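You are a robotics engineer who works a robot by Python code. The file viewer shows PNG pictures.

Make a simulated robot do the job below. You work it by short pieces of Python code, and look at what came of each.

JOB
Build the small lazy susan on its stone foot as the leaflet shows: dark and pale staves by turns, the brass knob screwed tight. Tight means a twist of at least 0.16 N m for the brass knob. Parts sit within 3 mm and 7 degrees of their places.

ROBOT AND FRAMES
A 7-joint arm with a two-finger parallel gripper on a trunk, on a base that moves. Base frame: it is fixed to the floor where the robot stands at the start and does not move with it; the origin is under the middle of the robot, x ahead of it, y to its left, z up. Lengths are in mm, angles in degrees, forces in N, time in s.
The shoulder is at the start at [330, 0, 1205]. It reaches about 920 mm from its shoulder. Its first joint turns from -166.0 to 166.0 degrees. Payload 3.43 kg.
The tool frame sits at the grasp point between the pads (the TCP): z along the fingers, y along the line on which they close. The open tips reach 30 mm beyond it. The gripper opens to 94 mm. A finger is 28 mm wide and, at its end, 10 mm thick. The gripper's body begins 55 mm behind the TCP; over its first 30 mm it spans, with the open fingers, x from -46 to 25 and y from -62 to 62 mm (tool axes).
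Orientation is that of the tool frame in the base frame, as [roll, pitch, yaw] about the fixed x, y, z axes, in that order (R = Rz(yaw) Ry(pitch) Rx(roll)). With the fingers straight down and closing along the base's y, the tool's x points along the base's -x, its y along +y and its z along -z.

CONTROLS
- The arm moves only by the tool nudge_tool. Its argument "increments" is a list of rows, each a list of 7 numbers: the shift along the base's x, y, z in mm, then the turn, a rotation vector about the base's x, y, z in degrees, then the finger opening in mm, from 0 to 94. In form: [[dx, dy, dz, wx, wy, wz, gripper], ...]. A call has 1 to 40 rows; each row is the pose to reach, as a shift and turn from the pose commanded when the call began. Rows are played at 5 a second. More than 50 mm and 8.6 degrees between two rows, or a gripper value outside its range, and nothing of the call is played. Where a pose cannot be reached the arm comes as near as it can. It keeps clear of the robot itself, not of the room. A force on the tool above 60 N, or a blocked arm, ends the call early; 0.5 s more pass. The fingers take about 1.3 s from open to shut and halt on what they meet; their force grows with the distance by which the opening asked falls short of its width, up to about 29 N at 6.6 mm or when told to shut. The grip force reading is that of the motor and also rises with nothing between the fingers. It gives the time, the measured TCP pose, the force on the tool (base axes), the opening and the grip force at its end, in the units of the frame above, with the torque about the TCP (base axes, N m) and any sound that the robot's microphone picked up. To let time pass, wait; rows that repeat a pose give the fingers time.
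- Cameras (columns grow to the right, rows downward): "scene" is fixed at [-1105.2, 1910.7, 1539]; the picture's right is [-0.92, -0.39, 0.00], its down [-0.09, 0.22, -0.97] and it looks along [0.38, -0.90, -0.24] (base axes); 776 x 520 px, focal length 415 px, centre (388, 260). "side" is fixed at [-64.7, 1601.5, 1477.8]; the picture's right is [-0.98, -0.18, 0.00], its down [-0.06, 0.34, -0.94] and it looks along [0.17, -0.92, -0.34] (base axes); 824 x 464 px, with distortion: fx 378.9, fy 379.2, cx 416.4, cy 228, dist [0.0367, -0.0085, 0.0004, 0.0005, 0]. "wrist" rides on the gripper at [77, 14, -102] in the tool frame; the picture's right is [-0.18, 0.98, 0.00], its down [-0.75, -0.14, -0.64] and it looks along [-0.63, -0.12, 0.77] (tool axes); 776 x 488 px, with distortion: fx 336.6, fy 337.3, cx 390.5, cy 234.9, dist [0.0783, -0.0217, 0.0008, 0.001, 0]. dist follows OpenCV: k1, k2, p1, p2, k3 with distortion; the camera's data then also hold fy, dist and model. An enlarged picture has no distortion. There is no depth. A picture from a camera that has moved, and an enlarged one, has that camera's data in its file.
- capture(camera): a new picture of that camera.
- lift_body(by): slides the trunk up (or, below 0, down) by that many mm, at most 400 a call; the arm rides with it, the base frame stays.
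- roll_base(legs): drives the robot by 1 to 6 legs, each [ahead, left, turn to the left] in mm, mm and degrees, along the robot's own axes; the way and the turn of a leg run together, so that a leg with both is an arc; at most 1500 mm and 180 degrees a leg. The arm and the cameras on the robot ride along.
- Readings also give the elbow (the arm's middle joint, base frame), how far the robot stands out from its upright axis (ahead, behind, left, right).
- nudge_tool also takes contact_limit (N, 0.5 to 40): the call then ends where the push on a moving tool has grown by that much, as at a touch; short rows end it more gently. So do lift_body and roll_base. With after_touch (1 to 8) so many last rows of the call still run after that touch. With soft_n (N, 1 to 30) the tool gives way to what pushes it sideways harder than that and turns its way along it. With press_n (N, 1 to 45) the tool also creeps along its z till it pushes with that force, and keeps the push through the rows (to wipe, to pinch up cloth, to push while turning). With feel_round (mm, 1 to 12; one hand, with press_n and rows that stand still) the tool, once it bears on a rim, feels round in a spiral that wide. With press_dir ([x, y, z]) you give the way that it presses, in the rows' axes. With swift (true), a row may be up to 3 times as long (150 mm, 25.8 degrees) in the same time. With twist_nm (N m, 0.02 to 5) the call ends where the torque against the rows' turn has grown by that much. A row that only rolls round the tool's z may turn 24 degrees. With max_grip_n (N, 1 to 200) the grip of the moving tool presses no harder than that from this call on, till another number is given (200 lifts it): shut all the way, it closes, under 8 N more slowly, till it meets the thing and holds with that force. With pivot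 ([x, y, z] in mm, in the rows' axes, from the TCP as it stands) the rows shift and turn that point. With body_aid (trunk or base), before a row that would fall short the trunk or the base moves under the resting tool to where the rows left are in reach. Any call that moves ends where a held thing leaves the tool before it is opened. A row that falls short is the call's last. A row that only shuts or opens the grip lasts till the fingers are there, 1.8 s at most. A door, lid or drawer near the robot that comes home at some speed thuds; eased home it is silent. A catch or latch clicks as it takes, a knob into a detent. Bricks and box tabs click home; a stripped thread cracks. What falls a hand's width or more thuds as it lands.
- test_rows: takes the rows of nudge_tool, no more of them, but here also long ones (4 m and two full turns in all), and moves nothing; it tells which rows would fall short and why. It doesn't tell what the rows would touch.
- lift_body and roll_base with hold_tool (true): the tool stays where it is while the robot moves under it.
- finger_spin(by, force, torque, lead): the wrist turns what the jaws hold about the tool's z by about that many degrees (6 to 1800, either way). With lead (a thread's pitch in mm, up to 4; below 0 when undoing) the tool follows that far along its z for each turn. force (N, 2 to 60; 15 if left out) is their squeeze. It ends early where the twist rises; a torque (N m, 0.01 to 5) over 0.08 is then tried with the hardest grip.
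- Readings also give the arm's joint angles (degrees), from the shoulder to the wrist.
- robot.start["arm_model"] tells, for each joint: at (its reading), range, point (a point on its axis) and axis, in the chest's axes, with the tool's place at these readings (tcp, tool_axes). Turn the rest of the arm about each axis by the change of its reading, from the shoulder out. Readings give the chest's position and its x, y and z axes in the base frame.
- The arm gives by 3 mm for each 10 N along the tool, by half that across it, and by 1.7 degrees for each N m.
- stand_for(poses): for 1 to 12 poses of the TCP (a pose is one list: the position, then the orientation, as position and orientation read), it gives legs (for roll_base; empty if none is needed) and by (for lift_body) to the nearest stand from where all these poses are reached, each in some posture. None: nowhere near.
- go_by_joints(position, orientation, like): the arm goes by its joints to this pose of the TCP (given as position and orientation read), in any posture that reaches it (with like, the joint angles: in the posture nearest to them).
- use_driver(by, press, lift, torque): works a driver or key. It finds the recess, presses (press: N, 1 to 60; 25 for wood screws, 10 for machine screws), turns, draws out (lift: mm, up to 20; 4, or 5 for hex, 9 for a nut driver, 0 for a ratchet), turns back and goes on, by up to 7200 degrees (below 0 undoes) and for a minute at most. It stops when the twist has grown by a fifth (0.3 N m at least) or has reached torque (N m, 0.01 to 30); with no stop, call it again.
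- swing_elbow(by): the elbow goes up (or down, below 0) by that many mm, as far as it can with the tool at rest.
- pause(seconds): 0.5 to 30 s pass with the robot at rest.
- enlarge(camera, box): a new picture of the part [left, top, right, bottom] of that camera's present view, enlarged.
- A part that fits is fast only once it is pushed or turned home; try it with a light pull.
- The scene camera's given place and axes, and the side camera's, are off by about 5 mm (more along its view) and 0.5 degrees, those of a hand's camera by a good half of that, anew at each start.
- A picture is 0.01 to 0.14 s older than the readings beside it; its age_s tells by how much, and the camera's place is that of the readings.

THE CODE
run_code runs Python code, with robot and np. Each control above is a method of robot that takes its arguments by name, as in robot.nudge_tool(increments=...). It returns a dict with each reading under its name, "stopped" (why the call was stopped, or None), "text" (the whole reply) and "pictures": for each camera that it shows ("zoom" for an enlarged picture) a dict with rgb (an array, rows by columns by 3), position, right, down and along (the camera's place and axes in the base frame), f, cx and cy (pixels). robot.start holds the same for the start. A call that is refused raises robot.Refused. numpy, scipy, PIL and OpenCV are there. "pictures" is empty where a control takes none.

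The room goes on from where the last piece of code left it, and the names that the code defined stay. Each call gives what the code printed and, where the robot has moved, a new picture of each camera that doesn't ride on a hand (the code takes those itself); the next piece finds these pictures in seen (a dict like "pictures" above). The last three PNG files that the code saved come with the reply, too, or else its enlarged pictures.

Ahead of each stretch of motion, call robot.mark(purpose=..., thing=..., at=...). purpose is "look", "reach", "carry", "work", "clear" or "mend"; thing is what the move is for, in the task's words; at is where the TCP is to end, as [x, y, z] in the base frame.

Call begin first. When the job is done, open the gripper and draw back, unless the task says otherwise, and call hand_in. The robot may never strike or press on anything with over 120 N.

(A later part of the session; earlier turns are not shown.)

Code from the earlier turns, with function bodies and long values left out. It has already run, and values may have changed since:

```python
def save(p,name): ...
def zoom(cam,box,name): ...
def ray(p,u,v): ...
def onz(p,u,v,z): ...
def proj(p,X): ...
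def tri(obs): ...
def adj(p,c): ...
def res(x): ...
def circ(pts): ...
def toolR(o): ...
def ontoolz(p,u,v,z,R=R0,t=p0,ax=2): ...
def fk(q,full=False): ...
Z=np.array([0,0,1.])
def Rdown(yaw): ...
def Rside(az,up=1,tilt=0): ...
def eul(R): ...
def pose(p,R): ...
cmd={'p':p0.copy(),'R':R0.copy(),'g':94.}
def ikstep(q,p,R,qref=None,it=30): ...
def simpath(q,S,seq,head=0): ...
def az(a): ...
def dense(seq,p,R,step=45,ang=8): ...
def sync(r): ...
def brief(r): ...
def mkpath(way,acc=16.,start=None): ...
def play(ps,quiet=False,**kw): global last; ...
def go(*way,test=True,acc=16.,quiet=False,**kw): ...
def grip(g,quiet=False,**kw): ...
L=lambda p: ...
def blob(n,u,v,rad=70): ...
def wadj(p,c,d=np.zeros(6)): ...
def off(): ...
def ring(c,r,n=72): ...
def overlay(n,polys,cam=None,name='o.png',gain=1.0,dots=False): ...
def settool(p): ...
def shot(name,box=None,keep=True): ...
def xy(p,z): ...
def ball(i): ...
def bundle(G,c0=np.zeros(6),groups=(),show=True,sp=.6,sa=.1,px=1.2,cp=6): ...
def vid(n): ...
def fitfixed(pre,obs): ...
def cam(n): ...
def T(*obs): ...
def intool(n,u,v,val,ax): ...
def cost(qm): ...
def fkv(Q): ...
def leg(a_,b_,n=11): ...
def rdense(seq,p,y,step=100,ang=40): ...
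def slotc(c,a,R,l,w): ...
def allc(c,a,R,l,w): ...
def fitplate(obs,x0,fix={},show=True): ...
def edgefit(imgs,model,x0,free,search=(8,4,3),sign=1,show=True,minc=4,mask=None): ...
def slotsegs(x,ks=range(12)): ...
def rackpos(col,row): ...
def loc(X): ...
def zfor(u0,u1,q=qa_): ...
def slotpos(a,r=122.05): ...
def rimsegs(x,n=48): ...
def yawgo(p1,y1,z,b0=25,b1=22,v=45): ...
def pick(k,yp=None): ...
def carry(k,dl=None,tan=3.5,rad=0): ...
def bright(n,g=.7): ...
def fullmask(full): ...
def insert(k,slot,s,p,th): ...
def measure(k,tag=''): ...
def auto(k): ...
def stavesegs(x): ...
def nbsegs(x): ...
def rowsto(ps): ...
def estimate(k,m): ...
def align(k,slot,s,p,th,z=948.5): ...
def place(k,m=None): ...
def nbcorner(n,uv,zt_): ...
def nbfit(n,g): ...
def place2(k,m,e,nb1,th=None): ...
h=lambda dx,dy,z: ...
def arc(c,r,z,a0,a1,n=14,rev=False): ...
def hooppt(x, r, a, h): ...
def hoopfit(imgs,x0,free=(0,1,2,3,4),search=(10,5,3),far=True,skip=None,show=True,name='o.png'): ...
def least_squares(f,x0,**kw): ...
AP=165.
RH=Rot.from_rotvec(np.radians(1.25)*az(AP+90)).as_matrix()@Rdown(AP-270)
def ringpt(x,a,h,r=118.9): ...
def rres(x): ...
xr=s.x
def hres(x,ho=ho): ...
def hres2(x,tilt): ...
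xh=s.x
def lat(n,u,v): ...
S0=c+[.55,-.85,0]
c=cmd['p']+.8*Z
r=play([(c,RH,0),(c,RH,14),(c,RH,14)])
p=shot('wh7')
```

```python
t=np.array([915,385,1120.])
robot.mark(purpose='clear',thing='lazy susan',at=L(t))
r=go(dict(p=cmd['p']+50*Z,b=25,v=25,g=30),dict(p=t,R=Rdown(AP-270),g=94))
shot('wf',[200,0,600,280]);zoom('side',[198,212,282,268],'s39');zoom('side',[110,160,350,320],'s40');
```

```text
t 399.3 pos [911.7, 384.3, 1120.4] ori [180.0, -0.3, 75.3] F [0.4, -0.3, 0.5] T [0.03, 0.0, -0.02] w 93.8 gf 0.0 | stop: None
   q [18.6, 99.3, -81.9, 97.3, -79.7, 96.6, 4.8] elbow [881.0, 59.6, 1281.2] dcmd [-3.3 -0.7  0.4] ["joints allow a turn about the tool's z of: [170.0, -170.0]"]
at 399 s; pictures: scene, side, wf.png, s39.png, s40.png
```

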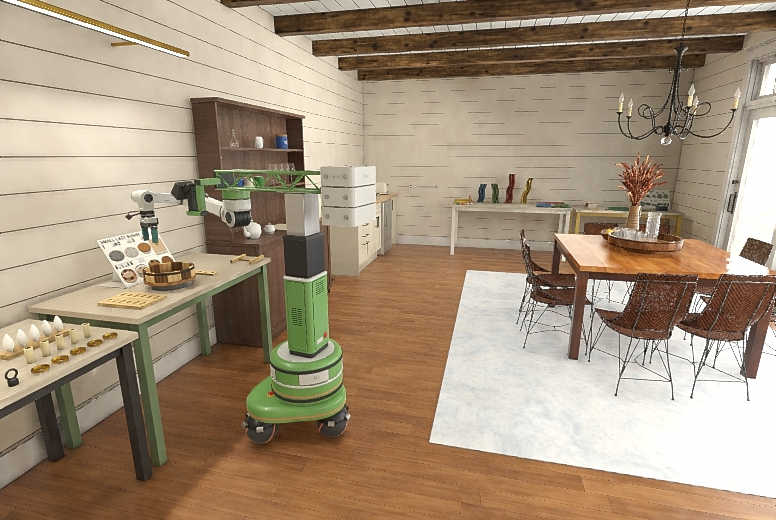

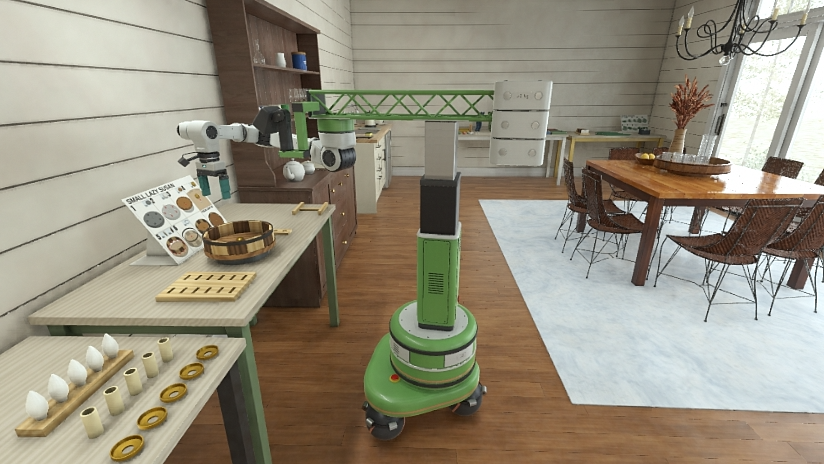

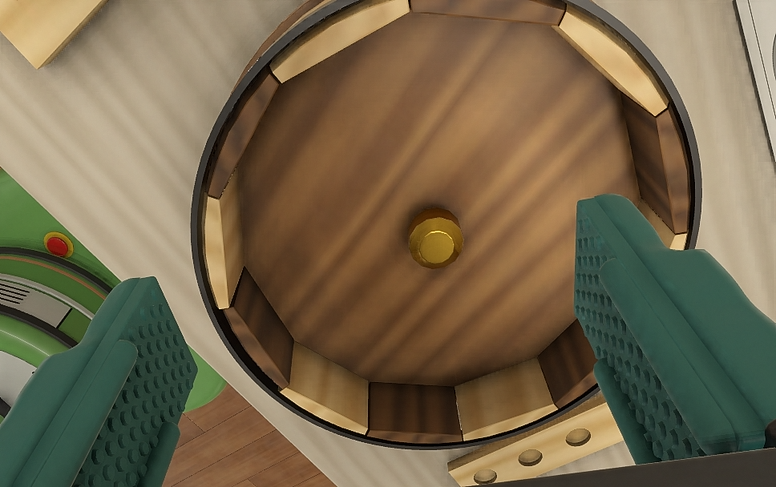

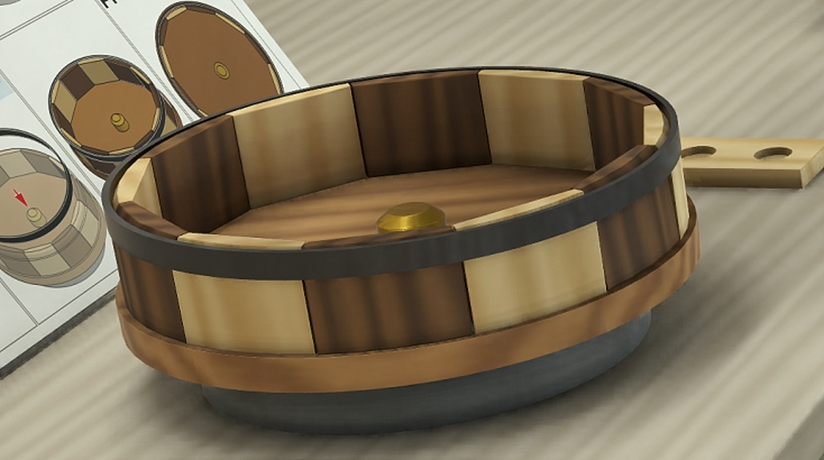

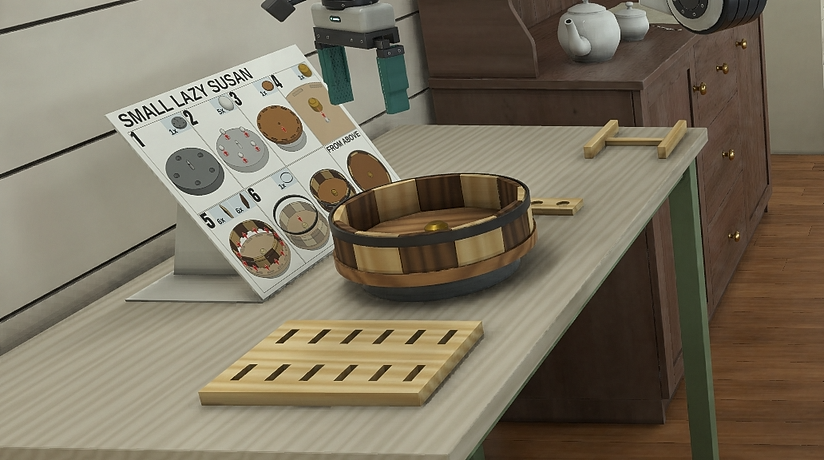

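Request:
hand_in()

```text
Handed in.
```

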